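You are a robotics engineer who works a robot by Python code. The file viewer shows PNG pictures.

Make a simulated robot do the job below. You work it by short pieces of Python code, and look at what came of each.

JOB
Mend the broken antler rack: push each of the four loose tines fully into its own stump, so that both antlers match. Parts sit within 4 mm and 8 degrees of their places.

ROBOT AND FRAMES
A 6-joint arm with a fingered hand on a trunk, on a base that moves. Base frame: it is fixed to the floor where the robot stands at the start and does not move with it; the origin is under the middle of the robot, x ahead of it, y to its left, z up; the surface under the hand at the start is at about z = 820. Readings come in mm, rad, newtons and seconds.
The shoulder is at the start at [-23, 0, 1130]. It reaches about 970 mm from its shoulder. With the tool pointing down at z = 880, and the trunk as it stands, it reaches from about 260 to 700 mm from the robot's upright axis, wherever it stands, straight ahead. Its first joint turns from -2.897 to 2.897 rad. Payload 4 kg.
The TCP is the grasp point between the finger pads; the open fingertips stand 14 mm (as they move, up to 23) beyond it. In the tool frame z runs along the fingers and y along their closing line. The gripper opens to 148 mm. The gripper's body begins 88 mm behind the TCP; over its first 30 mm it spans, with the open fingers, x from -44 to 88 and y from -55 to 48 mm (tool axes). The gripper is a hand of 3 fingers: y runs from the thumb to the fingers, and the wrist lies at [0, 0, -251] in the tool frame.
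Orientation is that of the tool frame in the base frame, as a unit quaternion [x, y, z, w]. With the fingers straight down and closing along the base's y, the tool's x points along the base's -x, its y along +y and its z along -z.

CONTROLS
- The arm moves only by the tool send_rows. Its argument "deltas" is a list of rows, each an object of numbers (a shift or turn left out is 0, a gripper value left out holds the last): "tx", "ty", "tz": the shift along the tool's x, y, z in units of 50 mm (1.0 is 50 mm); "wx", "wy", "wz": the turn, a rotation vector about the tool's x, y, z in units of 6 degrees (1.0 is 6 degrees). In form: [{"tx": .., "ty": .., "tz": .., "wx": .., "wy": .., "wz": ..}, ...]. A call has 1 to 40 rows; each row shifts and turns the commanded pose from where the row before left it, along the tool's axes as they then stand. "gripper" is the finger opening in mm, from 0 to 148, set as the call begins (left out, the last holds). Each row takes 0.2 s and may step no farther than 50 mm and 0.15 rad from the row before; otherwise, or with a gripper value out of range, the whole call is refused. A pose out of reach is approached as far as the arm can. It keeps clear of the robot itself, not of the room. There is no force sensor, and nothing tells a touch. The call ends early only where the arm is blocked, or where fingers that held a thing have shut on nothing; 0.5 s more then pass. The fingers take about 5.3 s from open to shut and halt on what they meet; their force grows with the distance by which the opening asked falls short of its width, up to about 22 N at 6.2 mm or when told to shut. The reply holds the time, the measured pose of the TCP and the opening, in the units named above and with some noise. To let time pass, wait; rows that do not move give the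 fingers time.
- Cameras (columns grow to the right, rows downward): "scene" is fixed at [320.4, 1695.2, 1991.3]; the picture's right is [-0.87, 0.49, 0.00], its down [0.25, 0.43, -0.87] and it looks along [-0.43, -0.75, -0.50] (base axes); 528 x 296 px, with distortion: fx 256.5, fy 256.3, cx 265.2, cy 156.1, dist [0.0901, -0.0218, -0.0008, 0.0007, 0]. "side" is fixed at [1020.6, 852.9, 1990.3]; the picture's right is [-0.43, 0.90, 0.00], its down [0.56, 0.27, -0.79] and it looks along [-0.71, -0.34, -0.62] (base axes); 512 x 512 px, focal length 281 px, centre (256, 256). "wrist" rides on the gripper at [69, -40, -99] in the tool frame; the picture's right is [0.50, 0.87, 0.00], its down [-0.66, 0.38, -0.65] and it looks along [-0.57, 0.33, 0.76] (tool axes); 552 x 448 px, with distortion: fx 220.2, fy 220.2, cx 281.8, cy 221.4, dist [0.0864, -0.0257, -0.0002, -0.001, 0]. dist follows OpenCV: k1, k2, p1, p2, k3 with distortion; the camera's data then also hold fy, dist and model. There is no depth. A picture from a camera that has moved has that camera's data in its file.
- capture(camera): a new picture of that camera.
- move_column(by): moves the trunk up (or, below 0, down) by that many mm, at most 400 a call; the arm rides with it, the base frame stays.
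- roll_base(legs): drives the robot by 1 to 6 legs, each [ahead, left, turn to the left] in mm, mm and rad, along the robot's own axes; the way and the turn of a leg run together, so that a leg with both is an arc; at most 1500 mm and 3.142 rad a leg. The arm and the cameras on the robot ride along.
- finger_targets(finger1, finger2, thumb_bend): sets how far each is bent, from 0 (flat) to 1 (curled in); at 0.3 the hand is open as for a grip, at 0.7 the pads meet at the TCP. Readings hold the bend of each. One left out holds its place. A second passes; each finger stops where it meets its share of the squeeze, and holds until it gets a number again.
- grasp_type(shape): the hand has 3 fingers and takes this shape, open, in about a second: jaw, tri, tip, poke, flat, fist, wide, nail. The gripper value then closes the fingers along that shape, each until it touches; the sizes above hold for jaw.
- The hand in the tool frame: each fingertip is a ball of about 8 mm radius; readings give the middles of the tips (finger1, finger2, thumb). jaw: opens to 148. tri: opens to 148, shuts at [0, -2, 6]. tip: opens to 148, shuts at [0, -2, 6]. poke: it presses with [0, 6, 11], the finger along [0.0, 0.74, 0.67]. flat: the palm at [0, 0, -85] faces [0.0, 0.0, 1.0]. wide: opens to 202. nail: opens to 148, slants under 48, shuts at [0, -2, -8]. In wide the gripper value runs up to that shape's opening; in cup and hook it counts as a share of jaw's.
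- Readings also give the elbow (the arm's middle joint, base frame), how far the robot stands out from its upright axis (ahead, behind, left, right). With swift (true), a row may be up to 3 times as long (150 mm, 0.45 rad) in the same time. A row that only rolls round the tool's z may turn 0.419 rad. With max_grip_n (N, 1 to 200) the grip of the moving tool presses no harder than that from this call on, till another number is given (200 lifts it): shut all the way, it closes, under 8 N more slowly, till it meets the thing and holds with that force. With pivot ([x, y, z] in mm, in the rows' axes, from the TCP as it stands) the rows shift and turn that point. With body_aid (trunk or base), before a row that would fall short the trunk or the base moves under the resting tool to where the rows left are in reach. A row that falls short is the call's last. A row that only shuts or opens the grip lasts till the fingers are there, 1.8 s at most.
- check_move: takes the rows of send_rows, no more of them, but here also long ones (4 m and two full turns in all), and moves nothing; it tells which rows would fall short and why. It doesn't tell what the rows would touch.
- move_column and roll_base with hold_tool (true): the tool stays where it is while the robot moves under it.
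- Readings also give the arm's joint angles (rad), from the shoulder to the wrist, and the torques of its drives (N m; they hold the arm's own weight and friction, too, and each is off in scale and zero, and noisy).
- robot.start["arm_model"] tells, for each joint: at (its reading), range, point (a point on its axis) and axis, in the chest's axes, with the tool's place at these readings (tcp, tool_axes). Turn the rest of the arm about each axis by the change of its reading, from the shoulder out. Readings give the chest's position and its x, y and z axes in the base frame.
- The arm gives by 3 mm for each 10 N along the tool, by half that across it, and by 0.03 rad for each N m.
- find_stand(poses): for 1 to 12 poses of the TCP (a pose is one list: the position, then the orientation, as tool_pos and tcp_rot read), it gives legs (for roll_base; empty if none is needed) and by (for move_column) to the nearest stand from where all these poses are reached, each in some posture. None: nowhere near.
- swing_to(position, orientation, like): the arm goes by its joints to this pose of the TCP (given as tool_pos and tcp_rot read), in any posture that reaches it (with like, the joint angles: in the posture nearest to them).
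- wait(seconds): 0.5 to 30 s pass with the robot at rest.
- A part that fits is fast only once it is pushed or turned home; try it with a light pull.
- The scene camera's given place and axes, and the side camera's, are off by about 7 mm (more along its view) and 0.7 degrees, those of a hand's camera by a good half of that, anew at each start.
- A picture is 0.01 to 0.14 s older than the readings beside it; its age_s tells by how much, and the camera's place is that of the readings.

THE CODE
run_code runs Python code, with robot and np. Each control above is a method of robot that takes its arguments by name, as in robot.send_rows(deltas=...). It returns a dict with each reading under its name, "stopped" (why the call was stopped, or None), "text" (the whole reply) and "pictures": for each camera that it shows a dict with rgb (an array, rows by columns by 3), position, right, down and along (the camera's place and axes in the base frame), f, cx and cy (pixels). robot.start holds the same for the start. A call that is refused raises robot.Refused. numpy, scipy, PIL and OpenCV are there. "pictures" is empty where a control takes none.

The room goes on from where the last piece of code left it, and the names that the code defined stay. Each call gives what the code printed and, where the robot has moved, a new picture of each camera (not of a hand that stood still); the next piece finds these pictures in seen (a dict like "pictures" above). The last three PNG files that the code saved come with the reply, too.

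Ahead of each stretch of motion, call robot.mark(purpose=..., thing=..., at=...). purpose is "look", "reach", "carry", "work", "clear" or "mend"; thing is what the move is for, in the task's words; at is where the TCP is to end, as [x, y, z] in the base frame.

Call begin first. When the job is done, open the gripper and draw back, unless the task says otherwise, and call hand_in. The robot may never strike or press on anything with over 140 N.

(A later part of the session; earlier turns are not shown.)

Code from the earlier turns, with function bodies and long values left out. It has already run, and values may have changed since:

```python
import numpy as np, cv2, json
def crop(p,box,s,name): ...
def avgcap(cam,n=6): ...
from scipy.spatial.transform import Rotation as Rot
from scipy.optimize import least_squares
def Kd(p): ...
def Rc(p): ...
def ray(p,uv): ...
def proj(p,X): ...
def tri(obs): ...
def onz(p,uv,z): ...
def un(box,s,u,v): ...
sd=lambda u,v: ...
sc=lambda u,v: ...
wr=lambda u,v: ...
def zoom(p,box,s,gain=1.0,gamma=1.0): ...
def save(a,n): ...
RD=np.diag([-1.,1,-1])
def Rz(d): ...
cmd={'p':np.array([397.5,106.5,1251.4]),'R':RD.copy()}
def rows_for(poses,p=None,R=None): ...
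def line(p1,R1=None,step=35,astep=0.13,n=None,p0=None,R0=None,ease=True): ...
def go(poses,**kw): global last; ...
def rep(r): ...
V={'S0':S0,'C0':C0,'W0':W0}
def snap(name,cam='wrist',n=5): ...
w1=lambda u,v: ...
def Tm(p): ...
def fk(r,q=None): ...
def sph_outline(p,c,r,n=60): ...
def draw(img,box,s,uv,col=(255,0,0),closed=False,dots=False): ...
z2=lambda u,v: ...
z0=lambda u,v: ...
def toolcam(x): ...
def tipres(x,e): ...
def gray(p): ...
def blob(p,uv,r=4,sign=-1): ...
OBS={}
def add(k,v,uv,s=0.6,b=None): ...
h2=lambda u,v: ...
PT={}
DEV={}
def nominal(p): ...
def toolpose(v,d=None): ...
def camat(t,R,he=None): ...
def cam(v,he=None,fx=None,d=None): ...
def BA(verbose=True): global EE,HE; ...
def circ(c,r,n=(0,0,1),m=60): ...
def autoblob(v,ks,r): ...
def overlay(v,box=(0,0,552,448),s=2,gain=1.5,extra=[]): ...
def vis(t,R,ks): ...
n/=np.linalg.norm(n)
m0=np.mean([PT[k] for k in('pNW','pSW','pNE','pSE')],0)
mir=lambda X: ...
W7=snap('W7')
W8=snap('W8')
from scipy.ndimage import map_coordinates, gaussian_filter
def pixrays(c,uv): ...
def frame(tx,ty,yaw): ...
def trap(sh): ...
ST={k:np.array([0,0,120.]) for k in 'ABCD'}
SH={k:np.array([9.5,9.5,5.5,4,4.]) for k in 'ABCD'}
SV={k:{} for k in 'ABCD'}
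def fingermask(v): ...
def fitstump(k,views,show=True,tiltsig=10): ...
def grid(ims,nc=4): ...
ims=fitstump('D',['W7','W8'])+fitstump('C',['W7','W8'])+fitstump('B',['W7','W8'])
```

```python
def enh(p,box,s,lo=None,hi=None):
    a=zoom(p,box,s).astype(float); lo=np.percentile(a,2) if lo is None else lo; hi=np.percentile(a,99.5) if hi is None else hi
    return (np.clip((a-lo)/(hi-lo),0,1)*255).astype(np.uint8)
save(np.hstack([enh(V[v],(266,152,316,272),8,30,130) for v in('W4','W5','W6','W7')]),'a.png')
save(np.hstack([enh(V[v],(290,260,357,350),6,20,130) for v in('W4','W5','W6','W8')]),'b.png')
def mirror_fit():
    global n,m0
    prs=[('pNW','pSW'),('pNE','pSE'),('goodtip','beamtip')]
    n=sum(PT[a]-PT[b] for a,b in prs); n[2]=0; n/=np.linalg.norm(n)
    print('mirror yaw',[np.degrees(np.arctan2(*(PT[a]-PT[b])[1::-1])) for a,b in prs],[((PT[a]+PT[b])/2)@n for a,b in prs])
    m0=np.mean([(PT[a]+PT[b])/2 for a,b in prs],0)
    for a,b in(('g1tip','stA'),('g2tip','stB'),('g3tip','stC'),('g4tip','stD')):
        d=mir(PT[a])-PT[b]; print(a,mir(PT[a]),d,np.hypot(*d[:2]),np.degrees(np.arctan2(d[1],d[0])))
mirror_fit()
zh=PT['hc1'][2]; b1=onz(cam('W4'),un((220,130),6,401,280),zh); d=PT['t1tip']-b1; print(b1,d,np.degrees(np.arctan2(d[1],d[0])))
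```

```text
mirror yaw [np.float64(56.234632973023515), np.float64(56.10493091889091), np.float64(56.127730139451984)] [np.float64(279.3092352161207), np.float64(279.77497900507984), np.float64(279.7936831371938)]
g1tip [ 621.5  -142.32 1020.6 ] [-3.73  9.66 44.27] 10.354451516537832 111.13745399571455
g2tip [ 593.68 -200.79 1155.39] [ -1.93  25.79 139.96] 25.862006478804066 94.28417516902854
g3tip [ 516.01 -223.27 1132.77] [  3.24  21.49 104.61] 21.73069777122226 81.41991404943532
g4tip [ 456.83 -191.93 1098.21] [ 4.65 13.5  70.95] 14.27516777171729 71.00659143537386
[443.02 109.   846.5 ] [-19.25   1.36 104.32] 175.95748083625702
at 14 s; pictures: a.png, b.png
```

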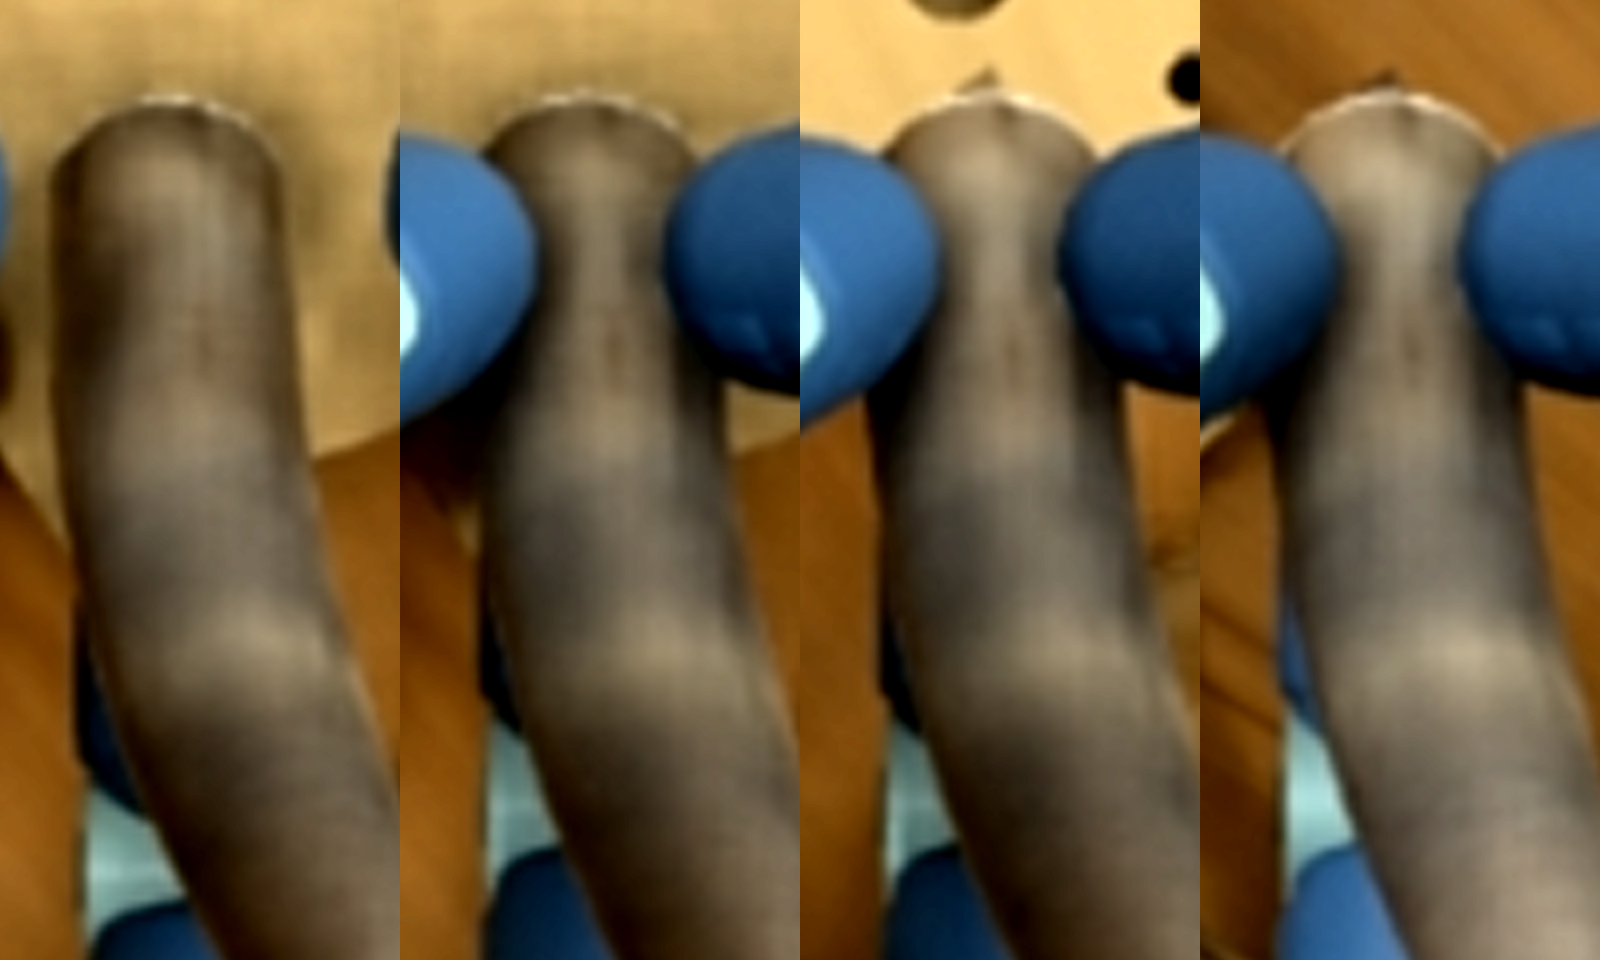

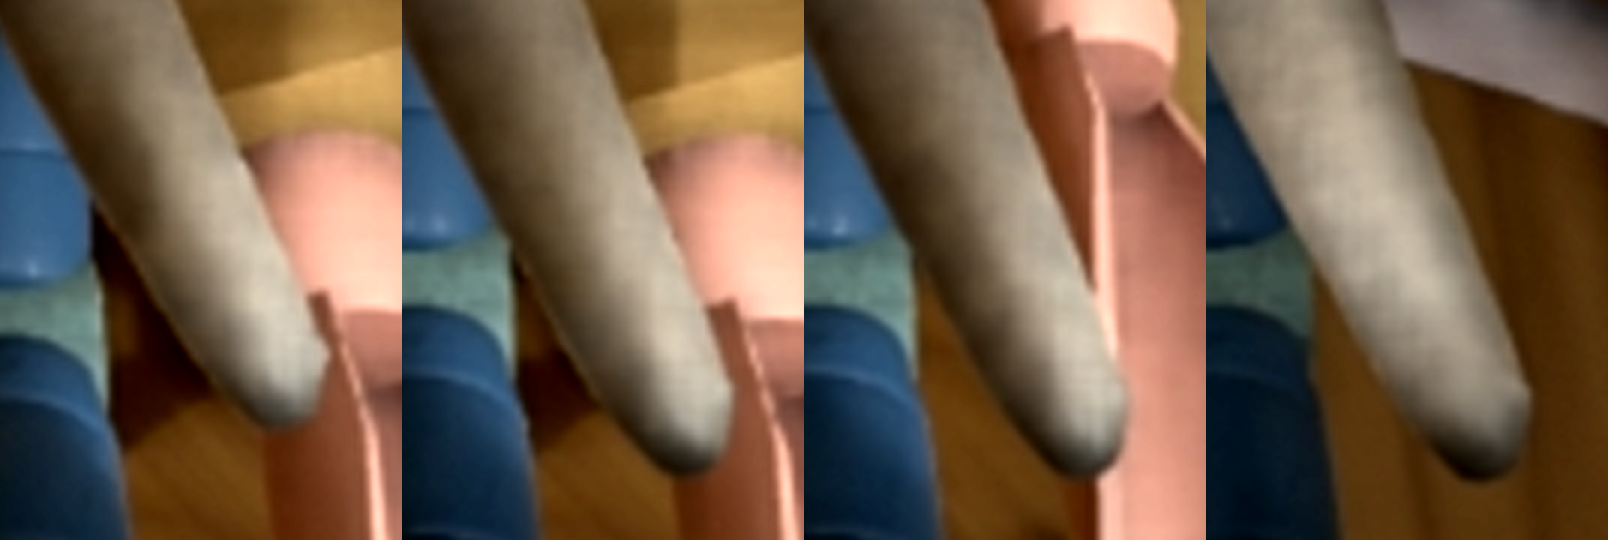

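```python
SK=np.linspace(0,1,9); SS_=np.linspace(0,1,121)
from scipy.interpolate import CubicSpline
def tshape(sh,s=SS_):
    H,B,p,c3,cy,r0=sh[:6]
    return np.c_[B*s**p+c3*s*(1-s)*(1-2*s),cy*s*(1-s),H*s],CubicSpline(SK,sh[6:15])(s)
def tpose(x): return np.array(x[:3]),frame(x[3],x[4],x[5])
def sil(c,sh,x,s):
    b,F=tpose(x); C,r=tshape(sh,s); C2,r2=tshape(sh,s+1e-3); C=b+C@F.T; C2=b+C2@F.T
    T=C2-C; dl=np.linalg.norm(T,axis=1); T/=dl[:,None]; k=-(r2-r)/dl
    D=C-c['position']; L=np.linalg.norm(D,axis=1); D/=L[:,None]; ct=(T*D).sum(1); m=-r/L
    a=(k-m*ct)/(1-ct**2); bb=(m-k*ct)/(1-ct**2); N0=a[:,None]*T+bb[:,None]*D; q=1-(N0**2).sum(1); ok=q>0.3
    W=np.cross(T,D); W/=np.linalg.norm(W,axis=1)[:,None]; P_=[];N_=[]
    for sg in(1,-1):
        N=N0+sg*np.sqrt(np.clip(q,0,1))[:,None]*W; P_.append((C+r[:,None]*N)[ok]); N_.append(N[ok])
    # tip cap
    Ct,rt=tshape(sh,np.array([1.,0.99])); Ct=b+Ct@F.T; Dt=Ct[0]-c['position']; Dt/=np.linalg.norm(Dt); Tt=Ct[0]-Ct[1]; Tt-=Dt*(Tt@Dt); Tt/=np.linalg.norm(Tt); Wt=np.cross(Tt,Dt)
    th=np.radians(np.linspace(-60,60,7)); N=np.outer(np.cos(th),Tt)+np.outer(np.sin(th),Wt); P_.append(Ct[0]+rt[0]*N); N_.append(N)
    return np.vstack(P_),np.vstack(N_)
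def rim(c,sh,x,amp=75,n=15):
    b,F=tpose(x); d=F.T@(c['position']-b); th=np.arctan2(d[1],d[0])+np.radians(np.linspace(-amp,amp,n)); N=np.c_[np.cos(th),np.sin(th),0*th]@F.T
    return b+sh[5]*N,N
def edges(c,P_,N,rng=3,occ=None,minstr=2.0):
    u=proj(c,P_); nn=proj(c,P_+0.3*N)-u; nn/=np.linalg.norm(nn,axis=1)[:,None]; ts=np.arange(-rng-1,rng+1.01,0.1)
    q=u[:,None]+ts[None,:,None]*nn[:,None]; tt=np.c_[-nn[:,1],nn[:,0]]
    if 'sm' not in c: c['sm']=gaussian_filter(c['rgbf'],(0.4,0.4,0))
    I=sum(np.stack([map_coordinates(c['sm'][...,i],[q[...,1]+o*tt[:,1:2],q[...,0]+o*tt[:,0:1]],order=3,mode='nearest',prefilter=False) for i in range(3)],-1) for o in(-1,0,1))/3
    G=np.gradient(I,0.1,axis=1); Gm=G.mean(-1,keepdims=True); G=np.sqrt((Gm[...,0])**2+4*((G-Gm)**2).sum(-1))
    Gw=G*np.exp(-0.5*(ts/(1.2*rng))**2); j=Gw.argmax(1)
    for _ in range(8):
        jj=np.clip(j[:,None]+np.arange(-1,2),0,len(ts)-1); j=jj[np.arange(len(j)),np.take_along_axis(G,jj,1).argmax(1)]
    e=u+ts[j][:,None]*nn; ok=(np.abs(ts[j])<=rng)&(G[np.arange(len(j)),j]>minstr)&(e[:,0]>2)&(e[:,0]<549)&(e[:,1]>2)&(e[:,1]<445)
    if occ is not None: ok&=occ[np.clip(u[:,1].round().astype(int),0,447),np.clip(u[:,0].round().astype(int),0,551)]==0
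    return e[ok]
def silres(c,sh,x,rs,rr):
    b,F=tpose(x); C,r=tshape(sh); C=b+C@F.T-c['position']; out=[]
    if len(rs):
        al=rs@C.T; d=np.sqrt(np.clip((C**2).sum(1)[None]-al**2,0,None)); out.append(((d-r)/al*220).min(1))
    if len(rr):
        s=((b-c['position'])@F[:,2])/(rr@F[:,2]); L=(c['position']+rr*s[:,None]-b)@F; out.append((np.hypot(L[:,0],L[:,1])-sh[5])/s*220)
    return np.concatenate(out)
def urays(c,e):
    if len(e)==0: return np.zeros((0,3))
    r=pixrays(c,e); return r/np.linalg.norm(r,axis=1)[:,None]
def getedges(c,sh,x,rng,occ=None,ns=40):
    es=edges(c,*sil(c,sh,x,np.linspace(0.05,0.99,ns)),rng,occ); er=edges(c,*rim(c,sh,x),min(rng,2.5),occ); return es,er,urays(c,es),urays(c,er)
def showfit(c,sh,x,E,size=(330,800)):
    P_,_=sil(c,sh,x,np.linspace(0.01,1,150)); u=proj(c,np.vstack([P_,rim(c,sh,x,90,40)[0]])); mid=(u.min(0)+u.max(0))/2; s=min(np.array(size)/(np.ptp(u,axis=0)+14)); box=np.r_[mid-np.array(size)/s/2,mid+(np.array(size)+.01)/s/2]
    im=zoom(c,box,s,1.7)
    for q in (u-box[:2])*s+(s-1)/2: cv2.circle(im,tuple(int(v) for v in q.round()),0,(255,0,0),-1)
    if E is not None: draw(im,box,s,np.vstack(E[:2]),(0,255,0),dots=True)
    return im[:size[1],:size[0]]
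def fitshape(views,sh,x,rngs=(6,4,2.5,2),occ={}):
    cs=[cam(v) for v in views]; z0=x[2]; sh0=sh.copy(); y=np.r_[sh,x[0],x[1],x[5],np.zeros(2*len(cs))]
    px=lambda y,j:np.r_[y[15:17]+y[18+2*j:20+2*j],z0,0,0,y[17]]
    for rng in rngs:
        E=[getedges(c,y[:15],px(y,j),rng,occ.get(views[j])) for j,c in enumerate(cs)]
        s=least_squares(lambda y:np.concatenate([silres(c,y[:15],px(y,j),*E[j][2:])/.3 for j,c in enumerate(cs)]+[y[18:]/.1,np.diff(y[6:15],2)/.4,(y[:6]-sh0[:6])/[5,5,.5,2,1,1],[(y[5]-y[6])/.3]]),y,loss='soft_l1'); y=s.x
    sg=np.sqrt(np.diag(np.linalg.inv(s.jac.T@s.jac)))
    print('shape',y[:15],'\nxy,yaw',y[15:18],sg[15:18],'off',y[18:],'rms',np.sqrt(np.mean(s.fun**2))*.3)
    return y[:15],np.r_[y[15:17],z0,0,0,y[17]],[showfit(c,y[:15],px(y,j),E[j]) for j,c in enumerate(cs)]
sh1=np.r_[104.3,19.3,2,0,0,9.3,9.3,9,8.5,7.8,7,6.2,5.2,4,2.2]
sh1,x1,ims=fitshape(['W2','W3','W4'],sh1,np.r_[b1,0,0,176])
save(np.hstack(ims),'a.png')
```

```text
shape [103.7   20.59   2.6   -5.05   0.83  10.22  10.01   9.58   9.23   8.45   7.68   6.82   5.49   4.18   2.43] 
xy,yaw [444.54 110.1  181.04] [0.17 0.13 0.44] off [ 0.02 -0.01 -0.06  0.07  0.03 -0.06] rms 0.3036209862853599
at 14 s; pictures: a.png
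```

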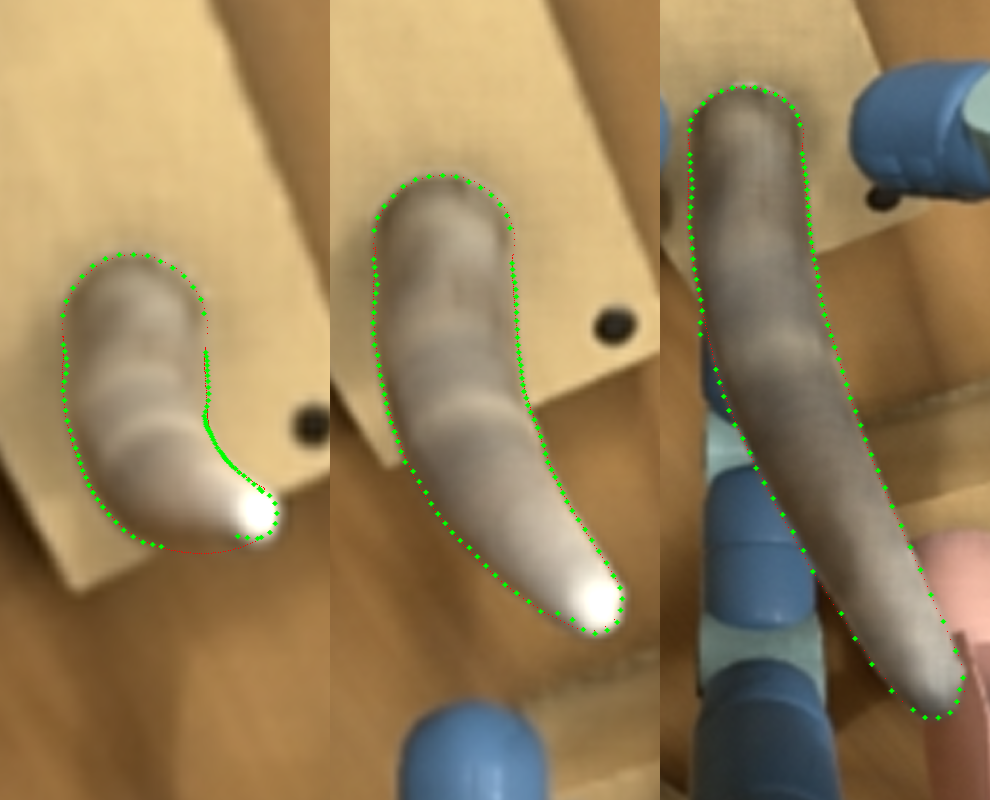

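```python
def handcam(v):
    c=camat(np.zeros(3),RD); c['rgbf']=V[v]['rgbf']; return c
def tohand(x,v):
    t,R=toolpose(v); A=RD@R.T; b,F=tpose(x); return frompose(A@(b-t),A@F)
def frompose(b,F):
    z=F[:,2]; ax=np.cross([0,0,1],z); rv=ax/max(np.linalg.norm(ax),1e-12)*np.arccos(np.clip(z[2],-1,1)); G=Rot.from_rotvec(-rv).as_matrix()@F
    return np.r_[b,np.degrees(rv[:2]),np.degrees(np.arctan2(G[1,0],G[0,0]))%360]
def frontocc(v):
    m=fingermask(v).copy(); m[212:352,255:330]=0; return m
def fithand(views,sh,x0,sig=(1.5,1.5,.7,2,2,6),rngs=(6,3,2,2),occf=frontocc,xs=None):
    cs=[handcam(v) for v in views]; x=x0.copy() if xs is None else xs.copy()
    for rng in rngs:
        E=[getedges(c,sh,x,rng,occf(v)) for c,v in zip(cs,views)]
        s=least_squares(lambda x:np.concatenate([silres(c,sh,x,*e[2:])/.5/np.sqrt(len(cs)) for c,e in zip(cs,E)]+[(x-x0)/sig]),x,loss='soft_l1'); x=s.x
    print(views,'prior',x0,'\n   fit',x,np.sqrt(np.diag(np.linalg.inv(s.jac.T@s.jac))),'rms',np.sqrt(np.mean(s.fun**2)*len(cs))*.5)
    return x,[showfit(c,sh,x,e) for c,e in zip(cs,E)]
xp=tohand(x1,'W5'); ims=[]
fithand(['W4'],sh1,tohand(x1,'W4'))
for v in('W5','W6','W7','W8'):
    xh,im=fithand([v],sh1,xp); ims+=im
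save(np.hstack(ims),'a.png')
xh1,_=fithand(['W6','W7','W8'],sh1,xp)
c=handcam('W6');b,F=tpose(xh1)
for L in (8,10,12,14,16,18):
    o=[]
    for uv in (un((240,110),10,498,503),un((240,110),10,455,535),un((240,110),10,512,533)):
        p0,w=ray(c,uv); s=((b-L*F[:,2]-p0)@F[:,2])/(w@F[:,2]); q=(p0+w*s-b)@F; o.append(q[:2])
    print(L,o,np.hypot(*o[0]),np.degrees(np.arctan2(o[0][1],o[0][0])),[np.degrees(np.arctan2(*(q-o[0])[::-1])) for q in o[1:]])
c=cam('W6');print('hole',[onz(c,un((240,110),10,*uv),zh) for uv in((457,373),(381,370),(532,372),(457,297),(457,447))])
```

```text
['W4'] prior [  3.27   0.88 -30.71  -0.02  -0.01 181.03] 
   fit [  3.18   0.82 -30.53   0.18  -0.12 181.03] [0.16 0.14 0.31 0.27 0.2  1.18] rms 0.3748385500994229
['W5'] prior [  2.11   0.49 -28.7   -0.03  -0.   181.02] 
   fit [  1.26   1.04 -27.92   0.05   0.06 187.03] [0.16 0.19 0.3  0.33 0.22 1.24] rms 0.35318313863141193
['W6'] prior [  2.11   0.49 -28.7   -0.03  -0.   181.02] 
   fit [  1.13   1.09 -28.07   0.08   0.34 186.79] [0.18 0.2  0.3  0.35 0.22 1.32] rms 0.38832164508257117
['W7'] prior [  2.11   0.49 -28.7   -0.03  -0.   181.02] 
   fit [  0.39   0.74 -28.1    0.15   0.73 186.05] [0.16 0.2  0.29 0.34 0.21 1.3 ] rms 0.32141410643981666
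['W8'] prior [  2.11   0.49 -28.7   -0.03  -0.   181.02] 
   fit [  0.43   0.58 -27.88   0.43   0.57 184.9 ] [0.18 0.21 0.3  0.36 0.23 1.41] rms 0.4545390046385802
['W6', 'W7', 'W8'] prior [  2.11   0.49 -28.7   -0.03  -0.   181.02] 
   fit [  0.67   0.71 -27.89   0.14   0.43 186.57] [0.18 0.2  0.29 0.34 0.22 1.27] rms 0.4932368476445803
8 [array([8.1 , 2.95]), array([4.92, 4.62]), array([6.55, 1.21])] 8.618105271290759 19.997814750196113 [np.float64(152.19875231888446), np.float64(-131.63110297969808)]
10 [array([7.23, 2.49]), array([4.01, 4.19]), array([5.67, 0.73])] 7.6500220456432615 18.992080217251484 [np.float64(152.19875231888471), np.float64(-131.63110297969814)]
12 [array([6.37, 2.03]), array([3.1 , 3.76]), array([4.78, 0.24])] 6.6849781897264045 17.69546853863435 [np.float64(152.19875231888471), np.float64(-131.6311029796981)]
14 [array([5.5 , 1.57]), array([2.19, 3.32]), array([ 3.89, -0.24])] 5.724511050030304 15.96260900940651 [np.float64(152.19875231888474), np.float64(-131.63110297969826)]
16 [array([4.64, 1.12]), array([1.28, 2.89]), array([ 3.  , -0.72])] 4.77138526983855 13.53441899831184 [np.float64(152.19875231888474), np.float64(-131.6311029796983)]
18 [array([3.77, 0.66]), array([0.36, 2.46]), array([ 2.12, -1.21])] 3.83108408822581 9.904809655125398 [np.float64(152.19875231888489), np.float64(-131.6311029796983)]
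hole [array([444.07, 109.77, 846.5 ]), array([446.99, 104.19, 846.5 ]), array([440.9 , 115.12, 846.5 ]), array([438.73, 106.61, 846.5 ]), array([449.53, 113.01, 846.5 ])]
at 14 s; pictures: a.png
```

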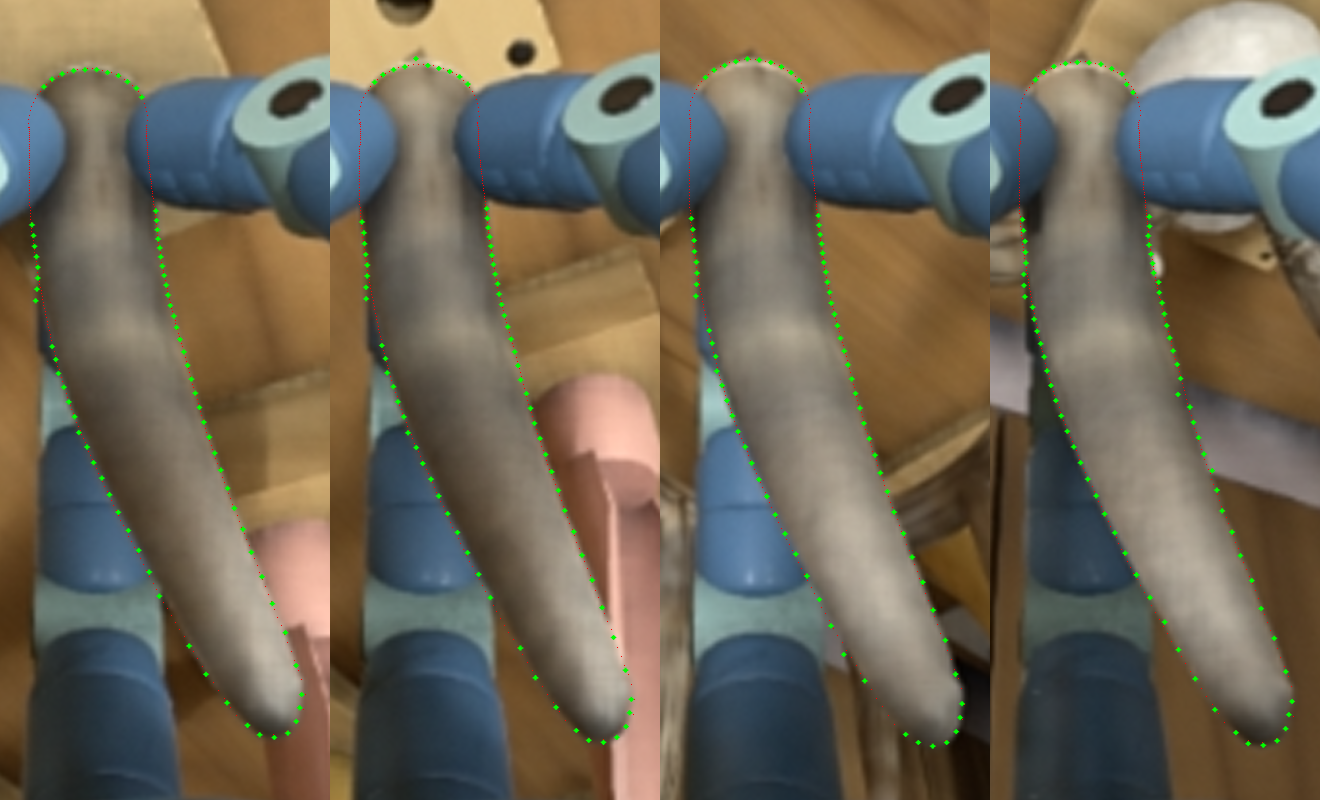

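```python
xh1=np.array([1.0,0.95,-28.0,0,0,186.7]); YC=81.2
def tcp_for(xh,base,yaw,tilt=(0,0)):
    b,F=tpose(xh); A=frame(tilt[0],tilt[1],yaw)@F.T; return np.array(base)-A@b,A@RD
p,R=tcp_for(xh1,PT['stC']+[0,0,38],YC)
path=line(p,R,step=25,astep=0.12)
print(robot.check_move(deltas=rows_for(path))['text'])
go(path)
W9=snap('W9')
save(overlay('W9'),'a.png')
save(zoom(W9,(250,120,330,200),12,1.3),'b.png')
```

```text
every row is in reach
fingertips at the last pose, as now bent (base frame): [[522.0, -233.0, 1089.0], [516.0, -258.0, 1089.0], [498.0, -239.0, 1089.0]]
t 16.8 stop None cmd [ 512.12 -243.54 1094.16] meas-cmd [ 1.18  1.24 -1.06] rot [ 0.18  0.14 -0.19] open 15.4
   tips [[12.1, 7.2, 5.2], [-13.4, 8.1, 4.5], [-0.5, -14.7, 4.8]] q [0.449, 0.499, 0.0, 1.267, 0.061, 1.26, -0.188] tau [1.66, -21.24, 0.12, -7.42, -0.24, 0.01, -0.06] base [-0.5, -0.1, 0.002]
at 17 s; pictures: scene, wrist, side, a.png, b.png
```

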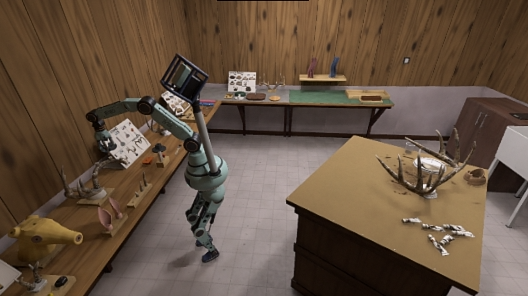

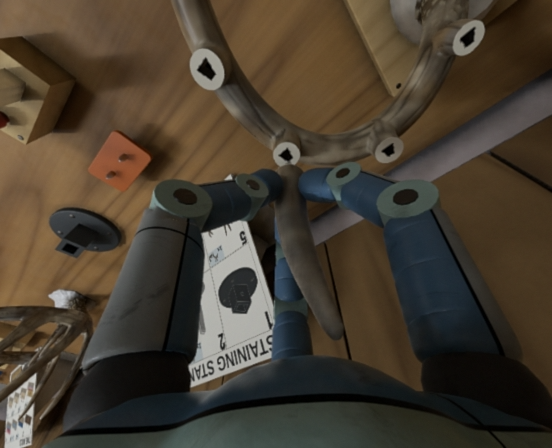

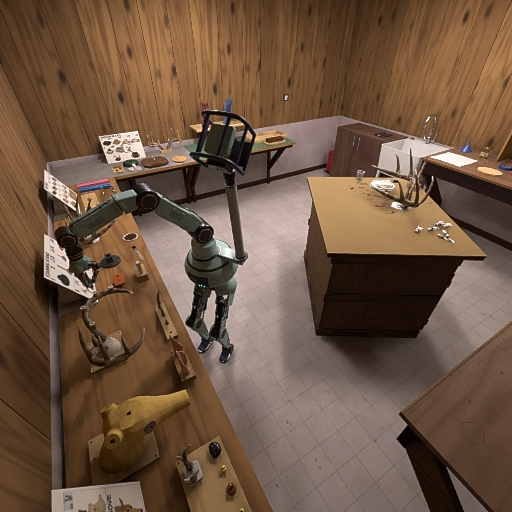

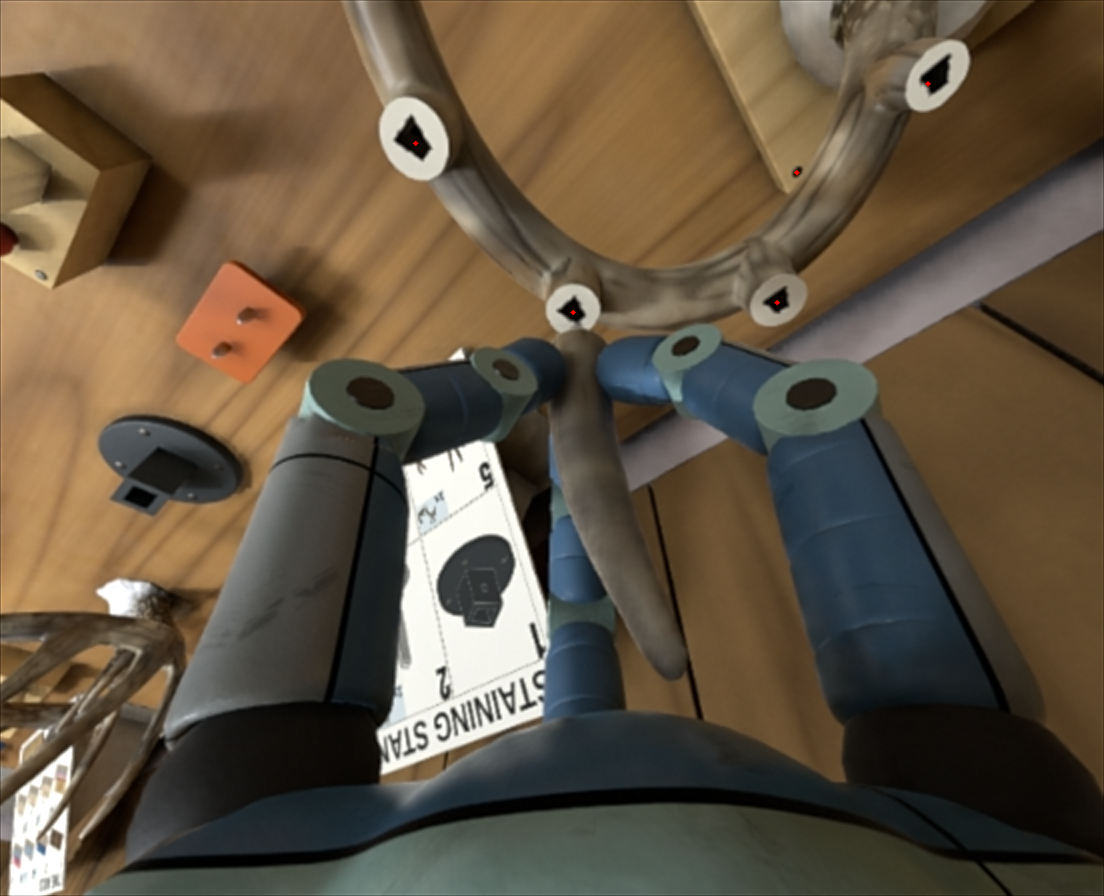

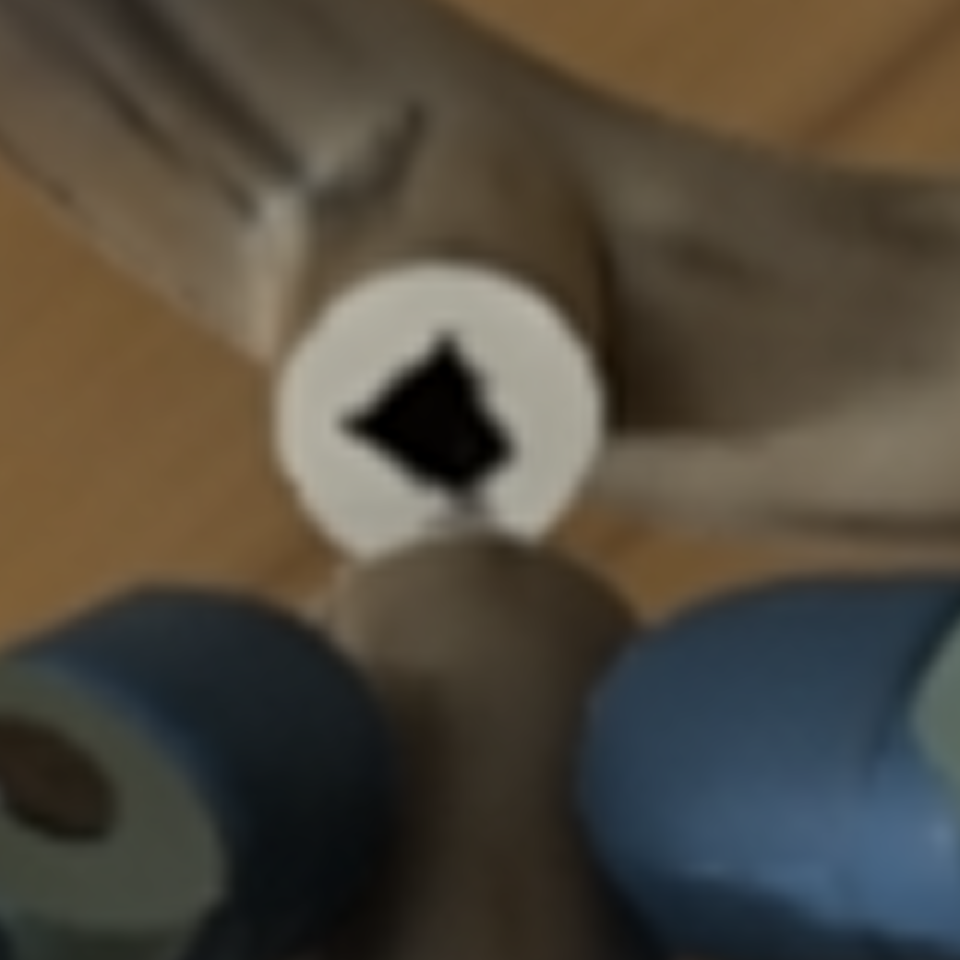

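```python
autoblob('W9',['pSE'],4.5)
add('stA','W9',h2(937,75),.5);add('stB','W9',h2(778,300),.5);add('stC','W9',un((250,120),12,438,422),.4);add('stD','W9',h2(414,138),.5)
OBS['stA']['W0']=(un((55,115),14,245,273),.5)
BA(False)
def heldocc(v,xh,sh,pegL=14):
    c=handcam(v); b,F=tpose(xh); m=np.zeros((448,552),np.uint8)
    for pts_ in (np.vstack([circ(b,sh[5]+.4,F[:,2]),circ(b+20*F[:,2],sh[5],F[:,2])]),np.vstack([circ(b,5,F[:,2]),circ(b-pegL*F[:,2],5,F[:,2])])):
        cv2.fillConvexPoly(m,cv2.convexHull(proj(c,pts_).round().astype(np.int32)),1)
    V[v]['occ']=m
heldocc('W9',xh1,sh1)
SH['A']=SH['D'].copy(); ST['A'][2]=146
ims=fitstump('D',['W7','W8','W9'])+fitstump('C',['W7','W8','W9'])+fitstump('B',['W7','W9'])+fitstump('A',['W9'])
save(grid(ims),'a.png'); BA(); mirror_fit()
```

```text
pSE [397.92  85.8 ] [ 0.32 -0.33]
cost 48.88141621733538 360 HE [-7.72 -1.02 -1.25  0.37 -0.31 -0.25] [0.38 0.35 1.11 0.07 0.08 0.07] [-0.91  8.98  0.45] {'S': array([2.62, 0.24, 1.67, 0.28, 0.04, 0.06]), 'C': array([ 3.57,  4.77, -1.58,  0.64,  0.61,  0.38])}
D [ 452.29 -204.87 1027.83] tilt,yaw [ -0.6   -0.65 147.03] [0.14 0.18 0.19] shape [10.14  9.29  4.72  4.09  4.43  0.56] off [ 0.03 -0.    0.05 -0.05 -0.03 -0.46] rms 5.221485520803487
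C [ 512.73 -244.17 1028.64] tilt,yaw [  0.18  -0.83 146.76] [0.19 0.23 0.36] shape [10.54  9.34  4.95  3.89  4.78  0.6 ] off [ 0.03 -0.01  0.07 -0.03 -0.07 -0.3 ] rms 5.546891555810738
B [ 595.44 -226.08 1015.87] tilt,yaw [ -0.88  -1.79 144.95] [0.32 0.4  0.67] shape [10.89  9.63  4.78  4.01  4.28  0.61] off [-0.01  0.02  0.19 -0.35] rms 7.420620720685465
A [ 625.17 -150.03  978.8 ] tilt,yaw [ -0.34  -1.74 145.92] [0.35 0.35 0.39] shape [9.9  9.93 4.74 4.1  4.51 0.61] off [ 0.24 -0.38] rms 5.922556635947399
cost 48.555406133479366 360 HE [-7.54 -1.16 -1.26  0.39 -0.31 -0.24] [0.36 0.34 1.11 0.07 0.07 0.07] [-0.68  9.    0.68] {'S': array([2.51, 0.12, 1.74, 0.28, 0.04, 0.06]), 'C': array([ 3.46,  4.73, -1.57,  0.64,  0.61,  0.37])}
W0 [-0.05  0.46  0.3   0.09 -0.01 -0.01]
W1 [-0.42  0.04 -0.2   0.01  0.06 -0.03]
W2 [-0.05 -0.55  0.46 -0.06 -0.    0.01]
W3 [-0.03 -0.54  0.18 -0.05 -0.04  0.02]
W4 [-0.76 -0.5   0.26  0.03 -0.   -0.04]
W5 [ 0.24  0.22 -0.05  0.07  0.05 -0.  ]
W6 [ 0.94  0.34 -0.42  0.01 -0.01  0.04]
W7 [ 0.31  0.37  0.08 -0.01 -0.03  0.03]
W8 [-0.2   0.16 -0.4  -0.03  0.02 -0.  ]
W9 [ 0.09 -0.15 -0.21 -0.01  0.   -0.01]
hscrew [442.55 138.91 846.5 ] [0.52 0.46 1.39]
escrew [532.64 191.18 853.46] [0.7  0.54 1.31]
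escrew2 [575.66 337.82 853.07] [0.87 0.81 1.28]
pSW [ 552.6  -124.24  840.74] [0.5  0.36 1.26]
pNW [635.77   0.2  840.57] [0.66 0.42 1.23]
pNE [744.52 -72.05 841.11] [1.15 0.69 1.29]
pSE [ 660.88 -196.53  840.74] [0.7  0.54 1.29]
fscrew [782.97 256.23 836.66] [1.16 0.76 1.34]
stA [ 625.33 -150.27  978.7 ] [0.87 0.43 1.55]
stB [ 595.45 -226.23 1015.89] [0.68 0.51 1.33]
stC [ 512.54 -244.14 1028.89] [0.46 0.48 1.29]
stD [ 452.21 -205.06 1027.81] [0.37 0.34 1.26]
beamtip [ 427.51  -93.54 1011.86] [0.42 0.37 1.53]
goodtip [ 560.79  104.92 1011.83] [1.22 0.58 1.45]
t1tip [423.91 110.47 950.79] [0.53 0.45 1.23]
t2tip [414.81  66.63 891.1 ] [0.61 0.33 1.9 ]
t3tip [369.47  -0.58 925.19] [0.99 1.49 7.84]
t4tip [337.55 -18.66 981.31] [4.65 8.54 8.15]
g2tip [ 722.61   -8.5  1155.51] [2.36 0.88 1.35]
g3tip [ 713.98   71.95 1132.83] [1.54 0.99 1.36]
g4tip [ 662.58  114.75 1098.28] [1.69 0.79 1.42]
hc1 [481.96 121.01 846.49] [0.62 0.48 1.39]
hc2 [440.19 148.87 846.49] [0.58 0.54 1.42]
g1tip [ 678.79  -56.48 1020.94] [3.05 0.89 2.48]
mirror yaw [np.float64(56.241315726545984), np.float64(56.10106425092456), np.float64(56.11422438525567)] [np.float64(279.50245025824466), np.float64(279.9400191835632), np.float64(280.0078013417112)]
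g1tip [ 621.5  -141.89 1020.94] [-3.83  8.38 42.24] 9.21538916395212 114.57682449621072
g2tip [ 593.73 -200.63 1155.51] [ -1.72  25.6  139.62] 25.65643628425334 93.84283403348888
g3tip [ 516.02 -223.16 1132.83] [  3.48  20.98 103.93] 21.270728659658914 80.58725579959429
g4tip [ 456.91 -191.84 1098.28] [ 4.7  13.22 70.47] 14.034821366091753 70.42700255919786
at 17 s; pictures: a.png
```

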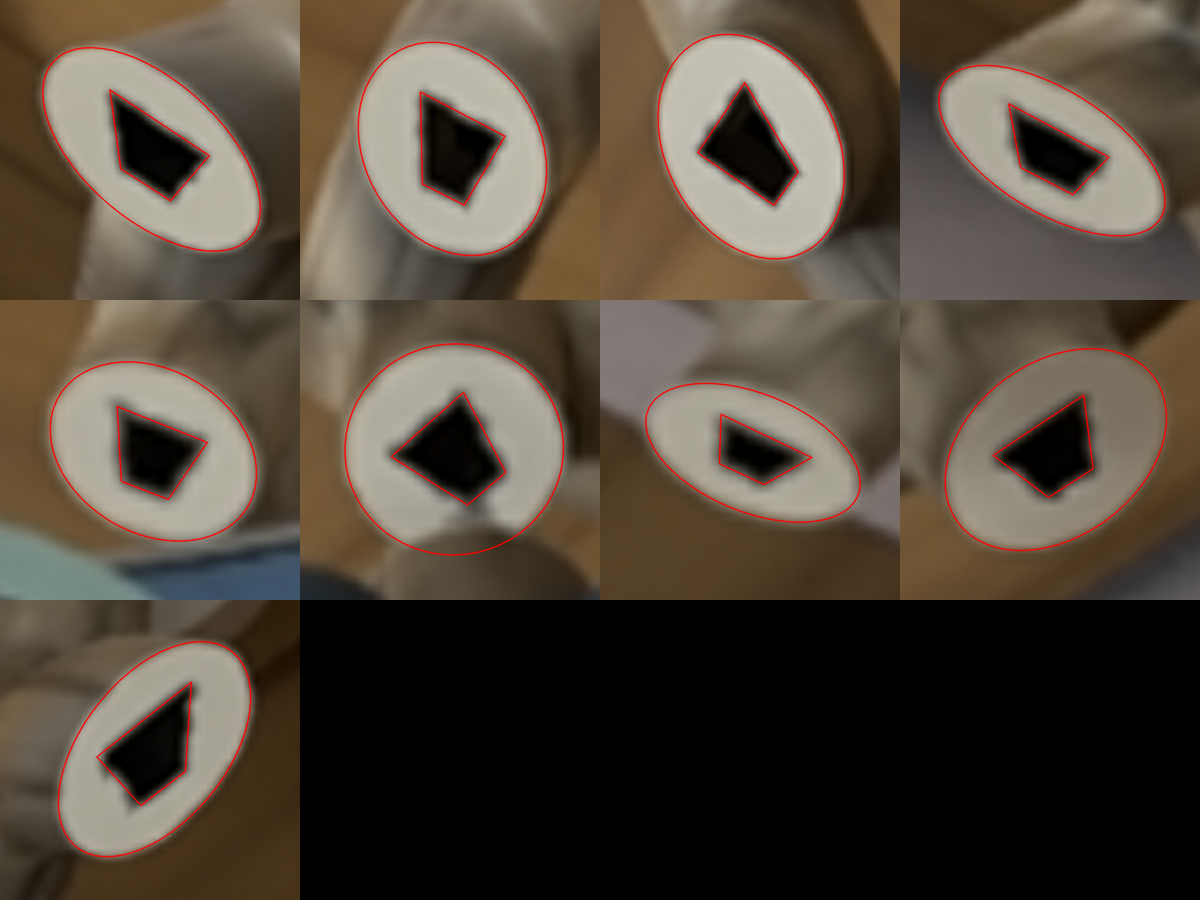

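```python
sh1,x1,_=fitshape(['W2','W3','W4'],sh1,np.r_[x1[:2],PT['hc1'][2],x1[3:]],rngs=(2,2))
xp=tohand(x1,'W5'); xp[5]=186.5; ims=[]
for v in('W5','W6','W7','W9'):
    xh,im=fithand([v],sh1,xp); ims+=im
save(np.hstack([enh(V[v],(272,152,308,182),11,30,170) for v in('W6','W7','W8','W9')]),'a.png')
def toworld(xh,v):
    t,R=toolpose(v); A=R@RD.T; b,F=tpose(xh); return frompose(t+A@b,A@F)
print(toworld(xh1,'W9'),onz(cam('W9'),OBS['stC']['W9'][0],PT['stC'][2]),toolpose('W9')[0]-cmd['p'])
for v in V:
    if v[0]=='W':
        t,R=toolpose(v); print(v,t-V[v]['cp'],np.degrees(Rot.from_matrix(R@V[v]['cR'].T).as_rotvec()),'fk',fk(V[v]['rd'])[0]-t)
```

```text
shape [103.68  20.65   2.6   -5.4    0.78  10.24  10.01   9.6    9.23   8.45   7.68   6.82   5.49   4.19   2.43] 
xy,yaw [444.74 110.21 181.08] [0.17 0.13 0.45] off [ 0.03 -0.02 -0.06  0.08  0.03 -0.05] rms 0.29781570128908824
['W5'] prior [  2.27   0.64 -28.72  -0.03  -0.   186.5 ] 
   fit [  1.41   1.17 -27.92   0.01   0.05 187.23] [0.16 0.19 0.3  0.33 0.22 1.21] rms 0.34990329689032457
['W6'] prior [  2.27   0.64 -28.72  -0.03  -0.   186.5 ] 
   fit [  1.29   1.24 -28.08   0.04   0.33 187.  ] [0.17 0.2  0.3  0.35 0.22 1.27] rms 0.3813818663803563
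['W7'] prior [  2.27   0.64 -28.72  -0.03  -0.   186.5 ] 
   fit [  0.54   0.92 -28.13   0.19   0.74 185.87] [0.16 0.19 0.28 0.33 0.21 1.25] rms 0.31784647606324495
['W9'] prior [  2.27   0.64 -28.72  -0.03  -0.   186.5 ] 
   fit [  1.24   1.74 -27.81   1.57   0.37 180.47] [1.23 0.62 0.43 0.69 0.73 3.55] rms 0.520055358104017
[ 513.21 -243.17 1065.36    0.18   -0.01   80.91] [ 512.52 -244.12 1028.89] [ 0.44  1.51 -0.8 ]
W0 [-0.18  0.14  0.27] [ 0.02 -0.04  0.06] fk [ 0.24  0.6  -0.04]
W1 [-0.99 -0.07 -0.12] [ 0.03 -0.    0.02] fk [ 0.26 -0.18 -0.05]
W2 [0.97 0.26 0.3 ] [-0.02 -0.02 -0.02] fk [ 0.33 -0.21 -0.17]
W3 [0.28 0.55 0.38] [-0.04 -0.04  0.02] fk [ 0.65 -0.22 -0.5 ]
W4 [-0.17 -0.33 -0.28] [0.02 0.01 0.01] fk [ 0.36  0.3  -0.01]
W5 [ 0.08  0.16 -0.29] [0.03 0.   0.01] fk [ 0.68  0.31 -0.31]
W6 [-0.33  0.29  0.51] [ 0.01 -0.06  0.01] fk [ 0.21 -0.1  -1.09]
W7 [-1.22  1.78 -0.06] [ 0.06  0.15 -0.04] fk [ 0.59 -0.4   0.01]
W8 [-1.45  0.31 -0.65] [ 0.02 -0.14  0.3 ] fk [ 0.15 -0.62 -0.36]
W9 [ 0.44  1.51 -0.8 ] [ 0.18 -0.01 -0.29] fk [ 1.01 -0.42  0.52]
at 17 s; pictures: a.png
```

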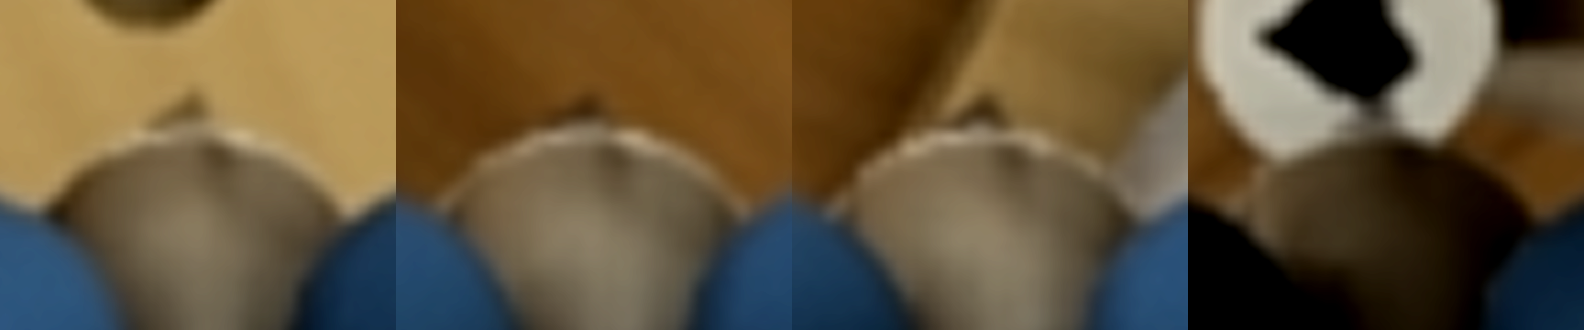

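```python
xh1=np.array([0.85,0.95,-28.0,0,0.15,186.7]); YC=81.0
def track(v,ks='ABCD'):
    # stump centres in a new view with shapes held
    ims=[]
    for k in ks:
        st,sh=ST[k].copy(),SH[k].copy(); ims+=fitcentre(k,v); ST[k],SH[k]=st,sh
    return ims
def fitcentre(k,v):
    c=cam(v); X=PT['st'+k]; sh=SH[k]; F=frame(0,0,146.5); SS=3
    o=proj(c,circ(X,13)); x0,y0=np.maximum(np.floor(o.min(0)-3),0).astype(int); x1,y1=np.minimum(np.ceil(o.max(0)+4),[552,448]).astype(int)
    ys,xs=np.mgrid[0:(y1-y0)*SS,0:(x1-x0)*SS]; rays=pixrays(c,np.stack([x0+(xs+.5)/SS-.5,y0+(ys+.5)/SS-.5],-1))
    L0=((c['position']+rays*((X[2]-c['position'][2])/rays[:,2])[:,None]-X)@F[:,:2]).reshape(*xs.shape,2)
    g=V[v]['rgbf']@np.array([.1,.4,.5]); im=g[y0:y1,x0:x1]; ok=1-fingermask(v)[y0:y1,x0:x1]; T=trap(sh); x=np.zeros(2)
    ds=lambda a:a.reshape(a.shape[0]//SS,SS,a.shape[1]//SS,SS).mean((1,3)); sg=lambda z:np.clip(0.5-z/0.4,0,1)
    for it in range(4):
        L=L0[1::SS,1::SS]-x; r=np.hypot(L[...,0],L[...,1]); C=X+F[:,:2]@x; dirs=(L/r[...,None]).reshape(-1,2)@F[:,:2].T
        e=proj(c,C+dirs*sh[0]); e2=proj(c,C+dirs*(sh[0]+1)); pm=np.linalg.norm(e2-e,axis=1); q=e+(e2-e)/pm[:,None]*(4 if it==0 else 2.2)
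        bg=map_coordinates(g,[q[:,1],q[:,0]],order=1,mode='nearest').reshape(r.shape); w=(((r-sh[0])*pm.reshape(r.shape)<(3 if it==0 else 1.5))*ok)>0
        white=np.percentile(im[(r>6.5)&(r<sh[0]-1)&(ok>0)],60)
        def res(x):
            L=L0-x; sdist=np.max([((L-T[i])@np.array([(T[(i+1)%4]-T[i])[1],-(T[(i+1)%4]-T[i])[0]]))/np.linalg.norm(T[(i+1)%4]-T[i]) for i in range(4)],0)
            hole=ds(gaussian_filter(sg(sdist),.6*SS)); face=ds(gaussian_filter(sg(np.hypot(L[...,0],L[...,1])-sh[0]),.6*SS))
            return (bg*(1-face)+white*(face-hole)+5*hole-im)[w]/8
        x=least_squares(res,x,loss='soft_l1').x
    C=X+F[:,:2]@x; add('st'+k,v,proj(c,C),0.15); u=proj(c,C); h=max(x1-x0,y1-y0)/2; box=np.array([u[0]-h,u[1]-h,u[0]+h,u[1]+h]); s_=300.01/(2*h)
    print(k,v,'off',C-X)
    im=zoom(V[v],box,s_,1.3); draw(im,box,s_,proj(c,circ(C,sh[0]))); draw(im,box,s_,proj(c,C+T@F[:,:2].T),closed=True); return [im[:300,:300]]
def locate(v,prior=(.45,.45,.45,.06,.06,.06)):
    ks=[k for k in OBS if v in OBS[k] and k in PT]
    s=least_squares(lambda d:np.r_[np.concatenate([(proj(cam(v,d=d),PT[k])-OBS[k][v][0])/OBS[k][v][1] for k in ks]),d/prior],np.zeros(6),loss='soft_l1',f_scale=2); DEV[v]=s.x
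    print(v,ks,'dev',s.x,'res',s.fun[:-6],'tool-cmd',toolpose(v)[0]-V[v]['cp'],'fk-cmd',fk(V[v]['rd'])[0]-V[v]['cp'])
def offset(v,xh,k):
    w=toworld(xh,v); print('tine foot - stump',w[:3]-PT['st'+k],'tilt,yaw',w[3:]); return w[:3]-PT['st'+k]
offset('W9',xh1,'C')
go(line(cmd['p']+[-0.5,-0.6,-19],step=7))
snap('W10'); heldocc('W10',xh1,sh1); ims=track('W10'); autoblob('W10',['pSE'],4.5); locate('W10'); offset('W10',xh1,'C')
save(grid(ims),'a.png'); save(zoom(V['W10'],(260,135,320,195),14,1.3),'b.png')
```

```text
tine foot - stump [ 0.71  1.12 36.47] tilt,yaw [ 0.33 -0.05 80.91]
t 18.1 stop None cmd [ 511.62 -244.14 1075.16] meas-cmd [ 1.28  1.64 -0.06] rot [ 0.16 -0.02 -0.03] open 15.4
   tips [[12.1, 7.2, 5.2], [-13.4, 8.1, 4.5], [-0.5, -14.7, 4.8]] q [0.449, 0.511, 0.0, 1.302, 0.061, 1.213, -0.195] tau [2.46, -21.24, 0.31, -7.85, -0.19, 0.05, -0.05] base [-0.5, -0.1, 0.002]
A W10 off [0.5  1.08 0.  ]
B W10 off [0.64 0.8  0.  ]
C W10 off [0.03 0.58 0.  ]
D W10 off [0.01 0.65 0.  ]
pSE [404.04  88.67] [ 0.95 -1.07]
W10 ['pSE', 'stA', 'stB', 'stC', 'stD'] dev [-0.13 -0.79 -0.48 -0.06  0.03 -0.06] res [-0.19  0.66  0.03 -0.03 -1.37  0.03  1.86  0.21 -0.25 -0.31] tool-cmd [ 0.39  0.98 -0.77] fk-cmd [ 1.1   0.73 -0.08]
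tine foot - stump [ 0.16 -0.04 17.5 ] tilt,yaw [ 0.27 -0.07 81.07]
at 18 s; pictures: scene, wrist, side, a.png, b.png
```

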